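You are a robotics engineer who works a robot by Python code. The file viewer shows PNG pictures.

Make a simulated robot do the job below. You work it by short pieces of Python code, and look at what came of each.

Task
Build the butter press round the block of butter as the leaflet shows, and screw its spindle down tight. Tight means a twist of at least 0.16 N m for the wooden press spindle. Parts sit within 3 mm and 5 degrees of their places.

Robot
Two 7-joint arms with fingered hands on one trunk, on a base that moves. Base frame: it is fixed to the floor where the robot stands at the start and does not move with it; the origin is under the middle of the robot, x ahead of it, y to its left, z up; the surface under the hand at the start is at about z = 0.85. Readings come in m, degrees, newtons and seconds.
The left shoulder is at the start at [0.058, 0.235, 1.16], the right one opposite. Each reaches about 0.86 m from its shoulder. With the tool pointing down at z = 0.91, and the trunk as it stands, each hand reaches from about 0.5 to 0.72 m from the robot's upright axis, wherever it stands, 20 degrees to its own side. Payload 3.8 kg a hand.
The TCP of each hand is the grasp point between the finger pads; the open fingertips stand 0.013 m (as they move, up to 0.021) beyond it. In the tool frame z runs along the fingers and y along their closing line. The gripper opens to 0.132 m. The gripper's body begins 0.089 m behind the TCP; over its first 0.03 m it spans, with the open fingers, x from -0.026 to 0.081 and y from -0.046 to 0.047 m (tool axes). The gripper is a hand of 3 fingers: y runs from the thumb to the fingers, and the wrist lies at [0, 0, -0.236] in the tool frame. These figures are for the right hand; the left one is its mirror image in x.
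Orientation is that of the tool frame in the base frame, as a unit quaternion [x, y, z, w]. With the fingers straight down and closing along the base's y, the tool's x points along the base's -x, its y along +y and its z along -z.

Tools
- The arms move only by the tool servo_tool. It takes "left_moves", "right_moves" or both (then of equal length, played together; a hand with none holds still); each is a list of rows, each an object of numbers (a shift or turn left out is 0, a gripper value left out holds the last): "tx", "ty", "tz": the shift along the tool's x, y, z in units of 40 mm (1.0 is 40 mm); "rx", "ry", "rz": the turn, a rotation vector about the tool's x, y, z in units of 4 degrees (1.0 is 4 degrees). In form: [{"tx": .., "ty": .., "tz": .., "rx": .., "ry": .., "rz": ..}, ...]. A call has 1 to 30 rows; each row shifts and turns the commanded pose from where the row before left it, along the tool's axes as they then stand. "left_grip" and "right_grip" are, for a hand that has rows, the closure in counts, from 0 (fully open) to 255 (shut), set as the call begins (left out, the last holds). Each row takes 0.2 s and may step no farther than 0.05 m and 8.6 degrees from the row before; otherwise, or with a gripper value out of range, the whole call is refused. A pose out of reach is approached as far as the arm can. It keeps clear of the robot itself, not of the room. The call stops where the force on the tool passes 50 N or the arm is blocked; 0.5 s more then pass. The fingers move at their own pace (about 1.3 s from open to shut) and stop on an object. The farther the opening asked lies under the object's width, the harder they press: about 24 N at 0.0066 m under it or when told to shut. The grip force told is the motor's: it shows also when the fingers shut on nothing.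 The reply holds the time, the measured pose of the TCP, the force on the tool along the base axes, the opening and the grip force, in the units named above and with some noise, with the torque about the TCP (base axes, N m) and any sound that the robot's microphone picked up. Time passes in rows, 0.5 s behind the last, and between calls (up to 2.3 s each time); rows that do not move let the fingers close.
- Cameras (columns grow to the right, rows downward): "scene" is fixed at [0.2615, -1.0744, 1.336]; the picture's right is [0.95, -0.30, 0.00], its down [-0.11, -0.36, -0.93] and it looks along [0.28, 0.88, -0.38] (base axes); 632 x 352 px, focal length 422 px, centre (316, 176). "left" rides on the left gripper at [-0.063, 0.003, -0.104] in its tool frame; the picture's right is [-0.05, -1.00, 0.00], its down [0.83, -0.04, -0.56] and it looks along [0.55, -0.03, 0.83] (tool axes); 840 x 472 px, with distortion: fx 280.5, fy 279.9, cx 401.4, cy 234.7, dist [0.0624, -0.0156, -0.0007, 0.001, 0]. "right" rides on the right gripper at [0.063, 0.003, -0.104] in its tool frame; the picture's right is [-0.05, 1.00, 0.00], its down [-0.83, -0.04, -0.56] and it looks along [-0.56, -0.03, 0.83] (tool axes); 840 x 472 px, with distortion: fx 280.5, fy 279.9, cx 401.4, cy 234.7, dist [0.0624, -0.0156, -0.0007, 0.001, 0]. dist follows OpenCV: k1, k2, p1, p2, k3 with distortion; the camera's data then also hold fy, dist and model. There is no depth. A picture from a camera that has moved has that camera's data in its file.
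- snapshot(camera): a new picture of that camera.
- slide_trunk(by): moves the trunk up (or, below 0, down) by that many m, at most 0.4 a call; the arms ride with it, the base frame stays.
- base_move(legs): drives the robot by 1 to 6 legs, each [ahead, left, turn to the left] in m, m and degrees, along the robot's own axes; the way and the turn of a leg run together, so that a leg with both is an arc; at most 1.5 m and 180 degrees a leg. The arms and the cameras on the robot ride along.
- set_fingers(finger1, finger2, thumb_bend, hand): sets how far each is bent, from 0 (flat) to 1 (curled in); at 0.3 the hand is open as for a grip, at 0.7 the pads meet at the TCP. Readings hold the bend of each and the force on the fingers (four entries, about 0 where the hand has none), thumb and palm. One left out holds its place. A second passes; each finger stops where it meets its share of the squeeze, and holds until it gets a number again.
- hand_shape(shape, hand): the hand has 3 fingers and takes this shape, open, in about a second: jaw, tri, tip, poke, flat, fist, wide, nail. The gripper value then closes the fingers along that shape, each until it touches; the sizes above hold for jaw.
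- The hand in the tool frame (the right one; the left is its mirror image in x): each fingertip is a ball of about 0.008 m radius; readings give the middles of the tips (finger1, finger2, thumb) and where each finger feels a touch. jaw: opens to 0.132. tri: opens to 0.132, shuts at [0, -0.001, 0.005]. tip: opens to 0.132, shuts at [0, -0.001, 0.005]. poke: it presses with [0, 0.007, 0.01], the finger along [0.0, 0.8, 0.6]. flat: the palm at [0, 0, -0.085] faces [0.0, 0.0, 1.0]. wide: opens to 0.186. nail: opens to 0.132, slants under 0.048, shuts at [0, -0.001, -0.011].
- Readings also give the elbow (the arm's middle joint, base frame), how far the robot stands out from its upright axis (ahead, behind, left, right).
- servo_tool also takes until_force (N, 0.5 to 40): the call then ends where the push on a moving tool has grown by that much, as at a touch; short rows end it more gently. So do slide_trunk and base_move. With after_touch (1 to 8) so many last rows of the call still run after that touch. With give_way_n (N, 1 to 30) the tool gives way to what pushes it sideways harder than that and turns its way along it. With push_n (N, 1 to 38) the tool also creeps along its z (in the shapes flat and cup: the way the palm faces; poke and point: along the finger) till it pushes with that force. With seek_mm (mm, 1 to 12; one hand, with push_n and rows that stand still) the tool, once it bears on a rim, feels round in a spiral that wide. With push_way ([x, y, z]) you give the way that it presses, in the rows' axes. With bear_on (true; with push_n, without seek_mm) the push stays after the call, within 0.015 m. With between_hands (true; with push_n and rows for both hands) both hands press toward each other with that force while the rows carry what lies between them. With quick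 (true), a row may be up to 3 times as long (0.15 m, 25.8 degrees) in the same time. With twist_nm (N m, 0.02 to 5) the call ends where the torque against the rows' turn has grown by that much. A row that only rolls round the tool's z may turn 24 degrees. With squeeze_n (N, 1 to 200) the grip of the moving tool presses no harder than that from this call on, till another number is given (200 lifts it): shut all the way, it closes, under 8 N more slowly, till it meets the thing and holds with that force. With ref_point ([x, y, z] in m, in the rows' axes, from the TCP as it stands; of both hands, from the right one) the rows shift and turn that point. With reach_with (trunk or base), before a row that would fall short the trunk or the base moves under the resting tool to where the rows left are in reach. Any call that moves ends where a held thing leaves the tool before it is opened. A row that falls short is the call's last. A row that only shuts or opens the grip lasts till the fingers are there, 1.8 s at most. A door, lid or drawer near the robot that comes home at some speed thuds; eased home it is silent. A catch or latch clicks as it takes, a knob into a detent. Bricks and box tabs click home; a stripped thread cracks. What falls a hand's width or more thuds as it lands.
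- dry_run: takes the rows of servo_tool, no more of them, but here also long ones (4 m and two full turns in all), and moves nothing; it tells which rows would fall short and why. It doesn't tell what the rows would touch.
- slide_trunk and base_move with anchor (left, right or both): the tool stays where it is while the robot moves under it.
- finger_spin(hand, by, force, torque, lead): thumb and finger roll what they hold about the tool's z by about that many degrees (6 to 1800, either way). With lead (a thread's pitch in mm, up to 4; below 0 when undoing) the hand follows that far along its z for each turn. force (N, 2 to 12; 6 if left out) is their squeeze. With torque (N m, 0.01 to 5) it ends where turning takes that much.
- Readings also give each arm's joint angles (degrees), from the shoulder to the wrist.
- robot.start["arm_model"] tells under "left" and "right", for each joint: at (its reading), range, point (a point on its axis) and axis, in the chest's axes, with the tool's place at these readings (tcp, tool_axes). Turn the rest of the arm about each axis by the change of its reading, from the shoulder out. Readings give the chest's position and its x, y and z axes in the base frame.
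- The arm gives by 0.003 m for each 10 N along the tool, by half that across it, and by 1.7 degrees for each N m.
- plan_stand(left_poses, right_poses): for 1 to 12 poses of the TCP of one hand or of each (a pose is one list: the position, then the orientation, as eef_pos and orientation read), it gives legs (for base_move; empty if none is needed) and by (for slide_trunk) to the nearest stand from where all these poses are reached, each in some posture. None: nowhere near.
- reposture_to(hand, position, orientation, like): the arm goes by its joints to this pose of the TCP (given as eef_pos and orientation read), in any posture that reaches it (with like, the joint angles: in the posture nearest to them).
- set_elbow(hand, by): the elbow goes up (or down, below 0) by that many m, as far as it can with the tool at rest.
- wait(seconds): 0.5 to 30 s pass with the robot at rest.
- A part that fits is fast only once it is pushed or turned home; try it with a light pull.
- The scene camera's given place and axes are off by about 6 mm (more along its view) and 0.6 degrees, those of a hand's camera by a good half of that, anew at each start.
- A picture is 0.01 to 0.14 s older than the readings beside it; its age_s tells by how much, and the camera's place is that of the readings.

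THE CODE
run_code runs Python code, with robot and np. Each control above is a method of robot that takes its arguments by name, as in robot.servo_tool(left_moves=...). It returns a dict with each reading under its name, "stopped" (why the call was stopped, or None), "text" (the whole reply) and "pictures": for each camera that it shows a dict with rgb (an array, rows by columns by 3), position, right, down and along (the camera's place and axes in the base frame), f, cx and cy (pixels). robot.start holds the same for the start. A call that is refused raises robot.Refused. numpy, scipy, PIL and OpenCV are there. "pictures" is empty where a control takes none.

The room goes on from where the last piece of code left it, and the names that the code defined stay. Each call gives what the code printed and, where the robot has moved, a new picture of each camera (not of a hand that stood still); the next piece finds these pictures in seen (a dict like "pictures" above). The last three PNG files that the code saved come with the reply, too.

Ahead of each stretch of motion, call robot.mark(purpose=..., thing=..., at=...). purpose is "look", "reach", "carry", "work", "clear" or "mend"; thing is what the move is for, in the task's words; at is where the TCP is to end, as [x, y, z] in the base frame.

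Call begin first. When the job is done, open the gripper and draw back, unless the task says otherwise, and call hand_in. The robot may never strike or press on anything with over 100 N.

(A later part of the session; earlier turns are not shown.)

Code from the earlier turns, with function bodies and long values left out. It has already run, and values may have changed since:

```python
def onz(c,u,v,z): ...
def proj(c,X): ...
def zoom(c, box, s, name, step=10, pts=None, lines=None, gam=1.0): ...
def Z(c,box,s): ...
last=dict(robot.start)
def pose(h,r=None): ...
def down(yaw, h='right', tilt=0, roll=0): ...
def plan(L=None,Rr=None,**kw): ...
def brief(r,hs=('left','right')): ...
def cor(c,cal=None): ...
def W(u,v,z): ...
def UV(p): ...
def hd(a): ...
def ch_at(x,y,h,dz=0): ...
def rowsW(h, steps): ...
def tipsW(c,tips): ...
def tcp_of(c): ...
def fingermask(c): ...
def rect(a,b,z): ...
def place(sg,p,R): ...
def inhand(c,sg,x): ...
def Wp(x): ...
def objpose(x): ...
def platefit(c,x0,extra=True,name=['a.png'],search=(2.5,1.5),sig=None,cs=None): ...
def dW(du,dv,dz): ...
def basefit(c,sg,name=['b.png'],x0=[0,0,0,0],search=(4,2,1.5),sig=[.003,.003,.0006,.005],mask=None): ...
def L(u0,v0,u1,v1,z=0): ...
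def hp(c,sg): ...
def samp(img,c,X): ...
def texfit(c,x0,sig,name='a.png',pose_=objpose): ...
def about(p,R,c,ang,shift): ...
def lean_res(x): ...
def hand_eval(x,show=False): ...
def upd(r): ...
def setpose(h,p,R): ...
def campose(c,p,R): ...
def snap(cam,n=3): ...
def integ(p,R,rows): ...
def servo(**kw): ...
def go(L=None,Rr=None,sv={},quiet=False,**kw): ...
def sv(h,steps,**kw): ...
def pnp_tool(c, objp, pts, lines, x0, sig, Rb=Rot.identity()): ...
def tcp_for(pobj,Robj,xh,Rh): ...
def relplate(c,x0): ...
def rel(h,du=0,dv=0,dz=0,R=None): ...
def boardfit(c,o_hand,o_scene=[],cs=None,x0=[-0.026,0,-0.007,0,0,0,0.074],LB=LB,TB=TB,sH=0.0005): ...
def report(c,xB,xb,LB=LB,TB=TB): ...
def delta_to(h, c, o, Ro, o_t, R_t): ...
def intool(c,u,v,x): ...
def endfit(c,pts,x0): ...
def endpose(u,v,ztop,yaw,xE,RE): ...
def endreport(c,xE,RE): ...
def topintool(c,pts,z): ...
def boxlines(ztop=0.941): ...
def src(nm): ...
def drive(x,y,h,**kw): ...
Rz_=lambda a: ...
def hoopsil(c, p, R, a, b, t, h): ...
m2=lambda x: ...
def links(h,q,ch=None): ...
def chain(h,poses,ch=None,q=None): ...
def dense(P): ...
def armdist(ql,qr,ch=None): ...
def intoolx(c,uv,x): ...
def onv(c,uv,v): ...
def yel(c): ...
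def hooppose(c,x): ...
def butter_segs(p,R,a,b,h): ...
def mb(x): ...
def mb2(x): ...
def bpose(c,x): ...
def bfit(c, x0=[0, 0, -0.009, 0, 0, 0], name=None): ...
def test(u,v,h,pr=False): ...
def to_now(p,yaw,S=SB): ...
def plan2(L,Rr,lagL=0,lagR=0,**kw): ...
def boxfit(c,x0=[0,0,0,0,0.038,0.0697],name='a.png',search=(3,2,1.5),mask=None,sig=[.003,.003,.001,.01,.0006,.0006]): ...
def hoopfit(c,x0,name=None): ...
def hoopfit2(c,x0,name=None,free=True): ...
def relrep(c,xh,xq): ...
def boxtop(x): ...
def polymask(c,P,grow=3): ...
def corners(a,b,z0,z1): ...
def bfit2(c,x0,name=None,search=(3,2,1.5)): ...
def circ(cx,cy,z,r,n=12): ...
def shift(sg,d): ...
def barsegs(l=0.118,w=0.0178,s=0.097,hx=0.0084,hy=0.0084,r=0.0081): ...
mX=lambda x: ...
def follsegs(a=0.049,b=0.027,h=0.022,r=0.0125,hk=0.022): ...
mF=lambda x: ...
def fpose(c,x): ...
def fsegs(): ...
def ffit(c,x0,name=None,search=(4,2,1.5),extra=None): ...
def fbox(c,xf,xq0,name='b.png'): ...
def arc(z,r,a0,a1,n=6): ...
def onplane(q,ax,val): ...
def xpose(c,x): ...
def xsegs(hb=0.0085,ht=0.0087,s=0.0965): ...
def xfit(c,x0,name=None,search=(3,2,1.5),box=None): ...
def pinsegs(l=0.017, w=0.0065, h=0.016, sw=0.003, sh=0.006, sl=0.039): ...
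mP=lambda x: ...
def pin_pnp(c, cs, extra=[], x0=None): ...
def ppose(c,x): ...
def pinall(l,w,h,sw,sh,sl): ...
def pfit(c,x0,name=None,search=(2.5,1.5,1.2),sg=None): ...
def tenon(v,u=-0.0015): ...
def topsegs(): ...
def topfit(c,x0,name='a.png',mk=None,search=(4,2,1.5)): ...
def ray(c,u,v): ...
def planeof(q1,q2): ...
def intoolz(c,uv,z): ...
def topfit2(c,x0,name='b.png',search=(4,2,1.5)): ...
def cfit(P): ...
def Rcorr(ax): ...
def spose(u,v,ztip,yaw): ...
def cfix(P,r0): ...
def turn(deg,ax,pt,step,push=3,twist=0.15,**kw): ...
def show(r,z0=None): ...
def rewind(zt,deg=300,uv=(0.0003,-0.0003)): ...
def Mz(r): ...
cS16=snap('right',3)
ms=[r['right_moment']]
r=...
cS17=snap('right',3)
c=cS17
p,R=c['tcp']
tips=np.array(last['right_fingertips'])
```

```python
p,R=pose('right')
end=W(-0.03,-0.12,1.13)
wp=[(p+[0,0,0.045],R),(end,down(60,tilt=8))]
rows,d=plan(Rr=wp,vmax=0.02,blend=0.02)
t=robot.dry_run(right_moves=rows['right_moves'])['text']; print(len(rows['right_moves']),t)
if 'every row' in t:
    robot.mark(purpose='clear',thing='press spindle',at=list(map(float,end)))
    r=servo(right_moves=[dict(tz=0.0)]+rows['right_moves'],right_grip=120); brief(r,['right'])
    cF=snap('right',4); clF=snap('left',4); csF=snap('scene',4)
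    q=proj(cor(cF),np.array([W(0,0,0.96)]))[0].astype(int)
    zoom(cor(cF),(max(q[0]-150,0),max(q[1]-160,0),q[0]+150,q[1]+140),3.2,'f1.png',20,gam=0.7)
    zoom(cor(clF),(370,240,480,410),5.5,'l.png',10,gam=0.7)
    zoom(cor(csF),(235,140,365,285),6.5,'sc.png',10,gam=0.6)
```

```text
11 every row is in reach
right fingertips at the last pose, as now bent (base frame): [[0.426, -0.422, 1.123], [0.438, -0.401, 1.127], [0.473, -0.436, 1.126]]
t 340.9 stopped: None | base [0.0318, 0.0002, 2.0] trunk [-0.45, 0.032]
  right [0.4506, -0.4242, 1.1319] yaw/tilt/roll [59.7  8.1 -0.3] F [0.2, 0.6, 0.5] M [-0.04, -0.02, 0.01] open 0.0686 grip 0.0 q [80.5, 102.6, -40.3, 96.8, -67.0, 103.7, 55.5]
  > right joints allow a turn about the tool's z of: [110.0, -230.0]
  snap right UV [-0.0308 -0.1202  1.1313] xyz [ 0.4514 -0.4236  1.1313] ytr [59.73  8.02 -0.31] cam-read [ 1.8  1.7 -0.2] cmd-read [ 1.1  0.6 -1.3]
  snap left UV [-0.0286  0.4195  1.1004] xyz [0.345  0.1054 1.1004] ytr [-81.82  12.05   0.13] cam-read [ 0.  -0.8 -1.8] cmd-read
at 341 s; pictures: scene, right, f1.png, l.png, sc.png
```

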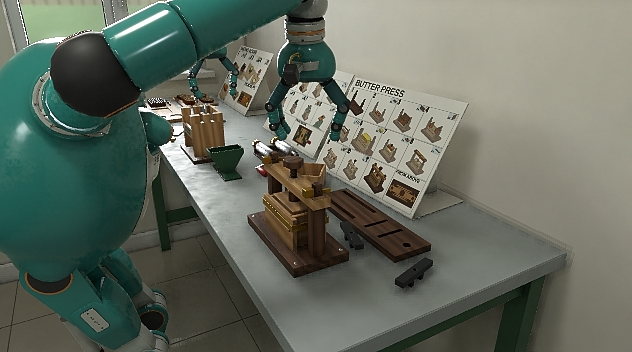

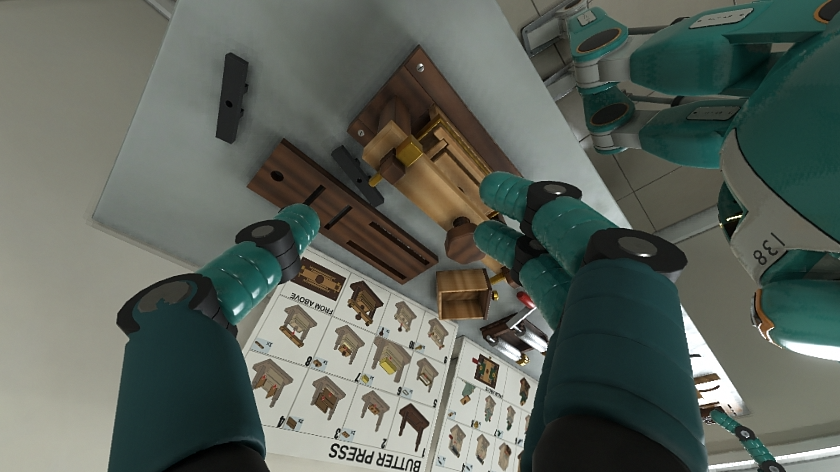

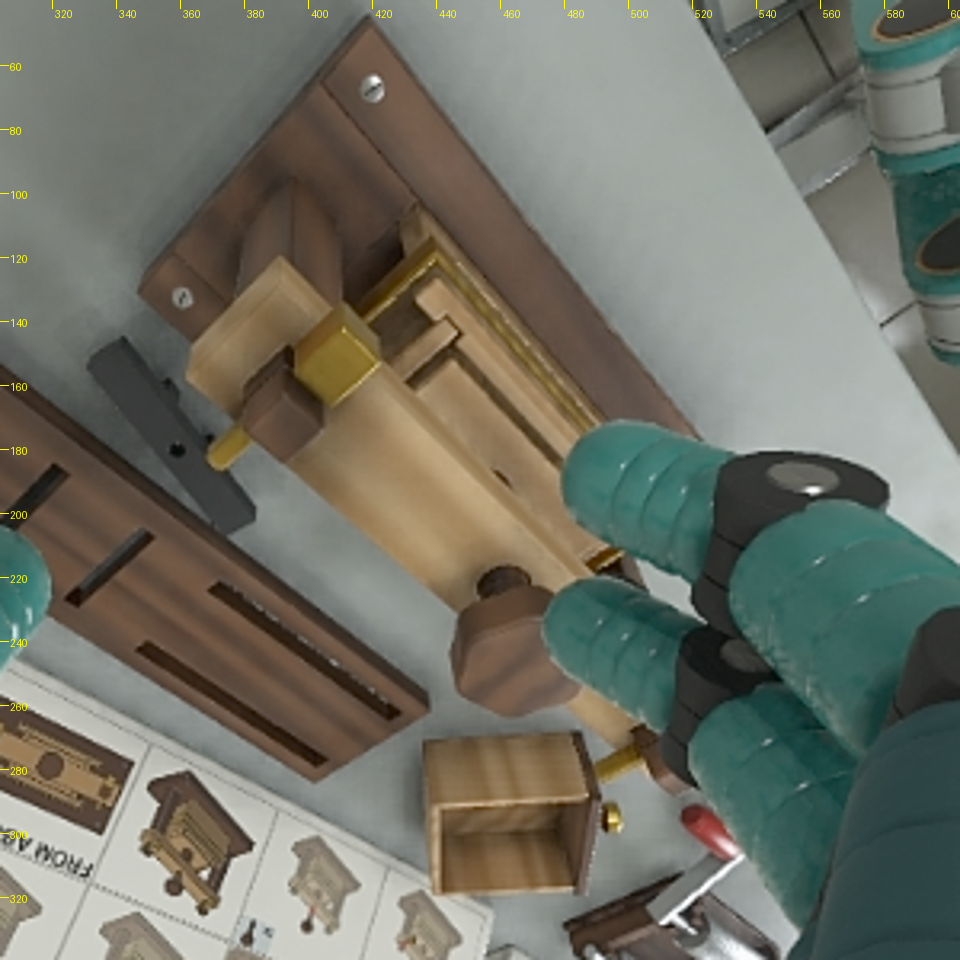

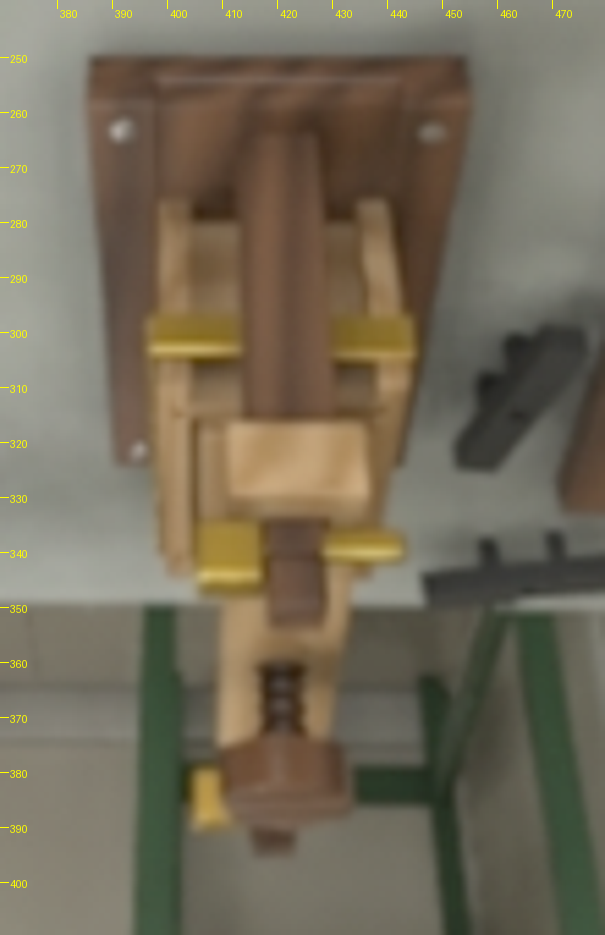

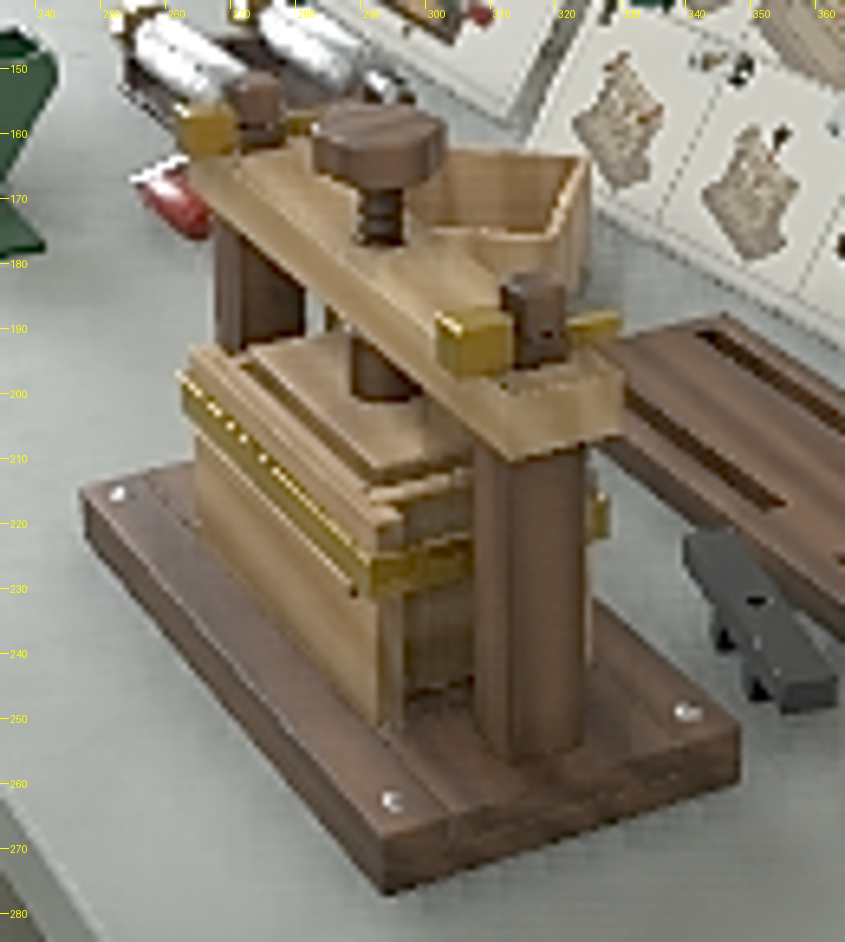

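```python
def lobes(P,m=None):
    if m is None: m,_=cfit(P)
    a=np.arctan2(P[:,1]-m[1],P[:,0]-m[0]); rad=np.hypot(*(P[:,:2]-m).T)
    s=np.linalg.lstsq(np.c_[np.ones(len(a)),np.cos(a),np.sin(a),np.cos(6*a),np.sin(6*a)],rad,rcond=None)[0]
    return m,s[0],np.degrees(np.arctan2(s[4],s[3]))/6
zb=Z(cor(cS17),(320,135),6)
o17=[(420,312),(480,322),(560,360),(640,380),(700,405),(745,470),(752,560),(760,640),(735,700),(660,738),(590,785),(510,820),(440,808),(370,782),(290,765),(230,715),(208,640),(180,560),(180,495),(225,440),(300,385),(360,335)]
P=np.array([UV(onz(cor(cS17),*zb(*q)[-2:],1.0365)) for q in o17]); m,r0,a0=lobes(P); print(m,r0,a0)
t=np.radians(np.arange(0,361,10))
ring=[W(m[0]+(r0+0.001*np.cos(6*(x-np.radians(a0))))*np.cos(x),m[1]+(r0+0.001*np.cos(6*(x-np.radians(a0))))*np.sin(x),1.0365) for x in t]
zoom(cor(cF),(435,210,495,275),14,'k.png',10,gam=0.6,pts=ring)
im=zoom(cor(cF),(280,250,400,345),8,'lf.png',20,gam=0.9); im.rotate(200,expand=True).save('lf.png')
```

```text
[0.0014 0.0016] 0.01971329788602948 -19.435615263317096
at 341 s; pictures: k.png, lf.png
```

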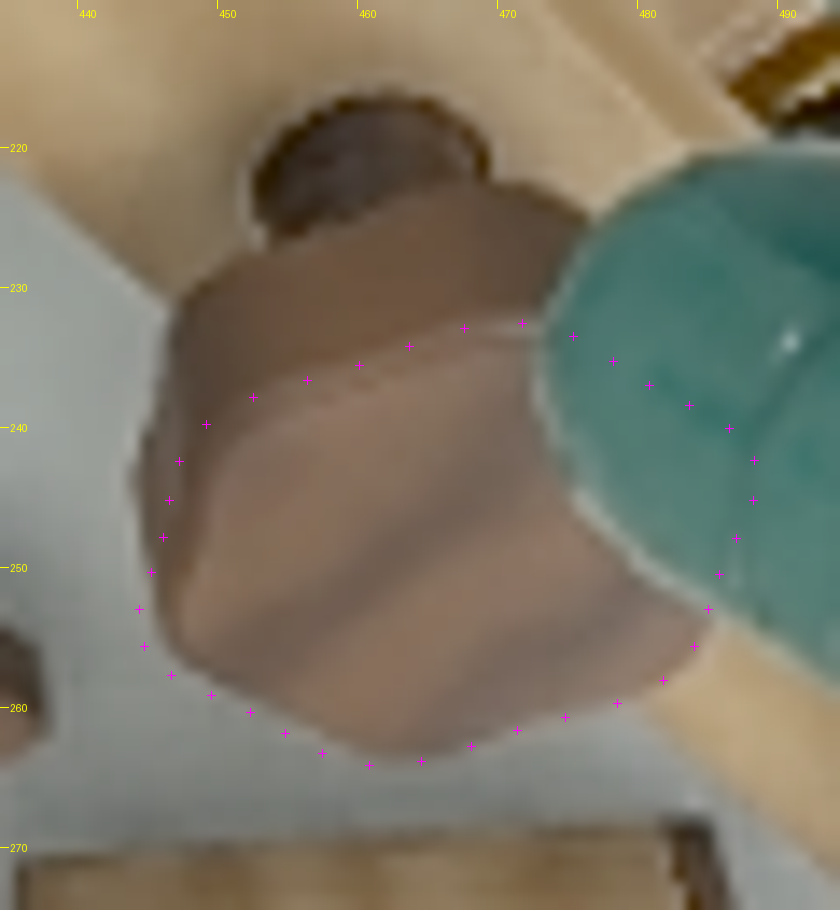

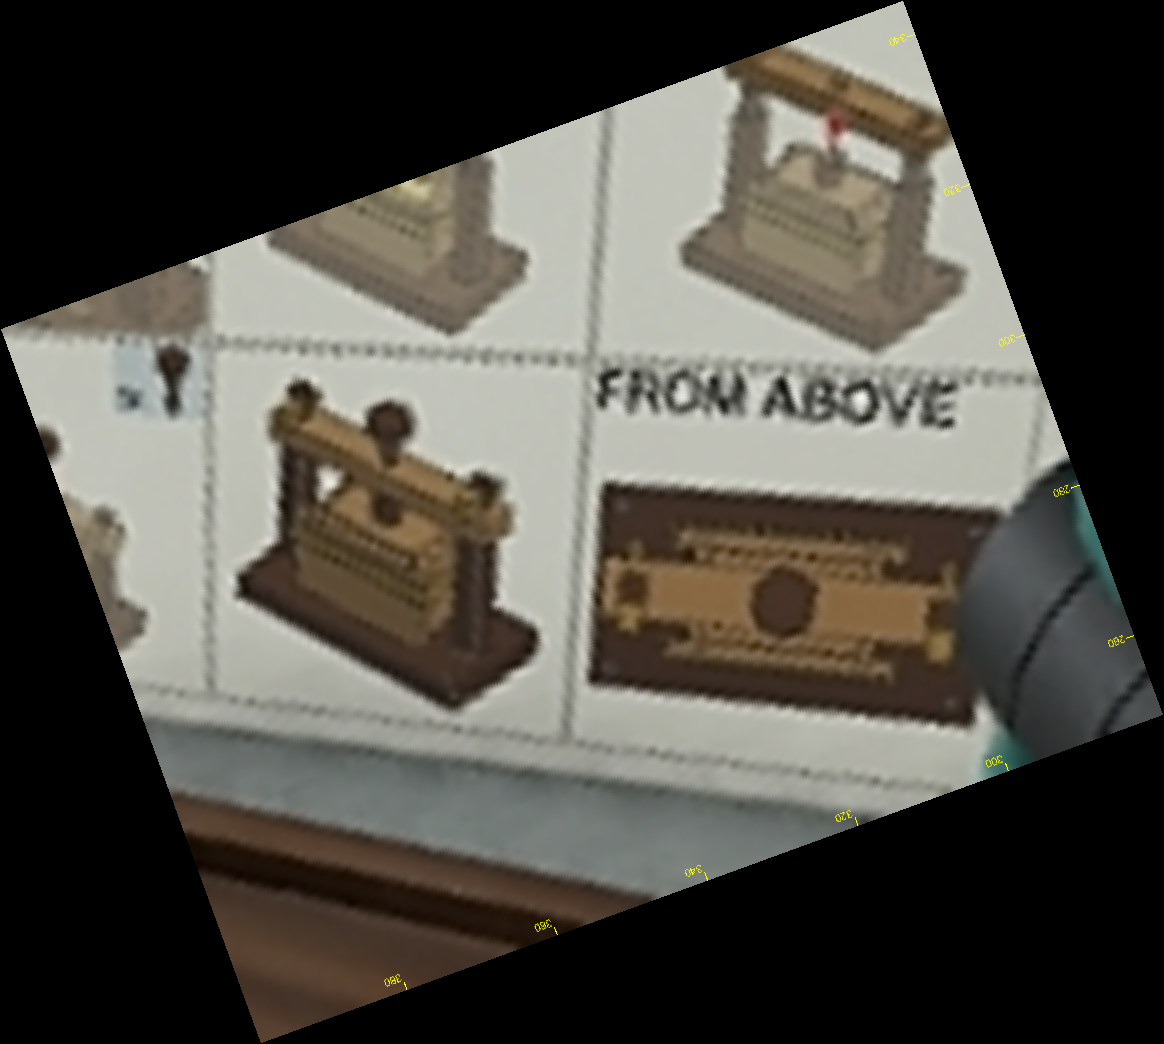

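Request:
hand_in()

```text
Handed in.
```

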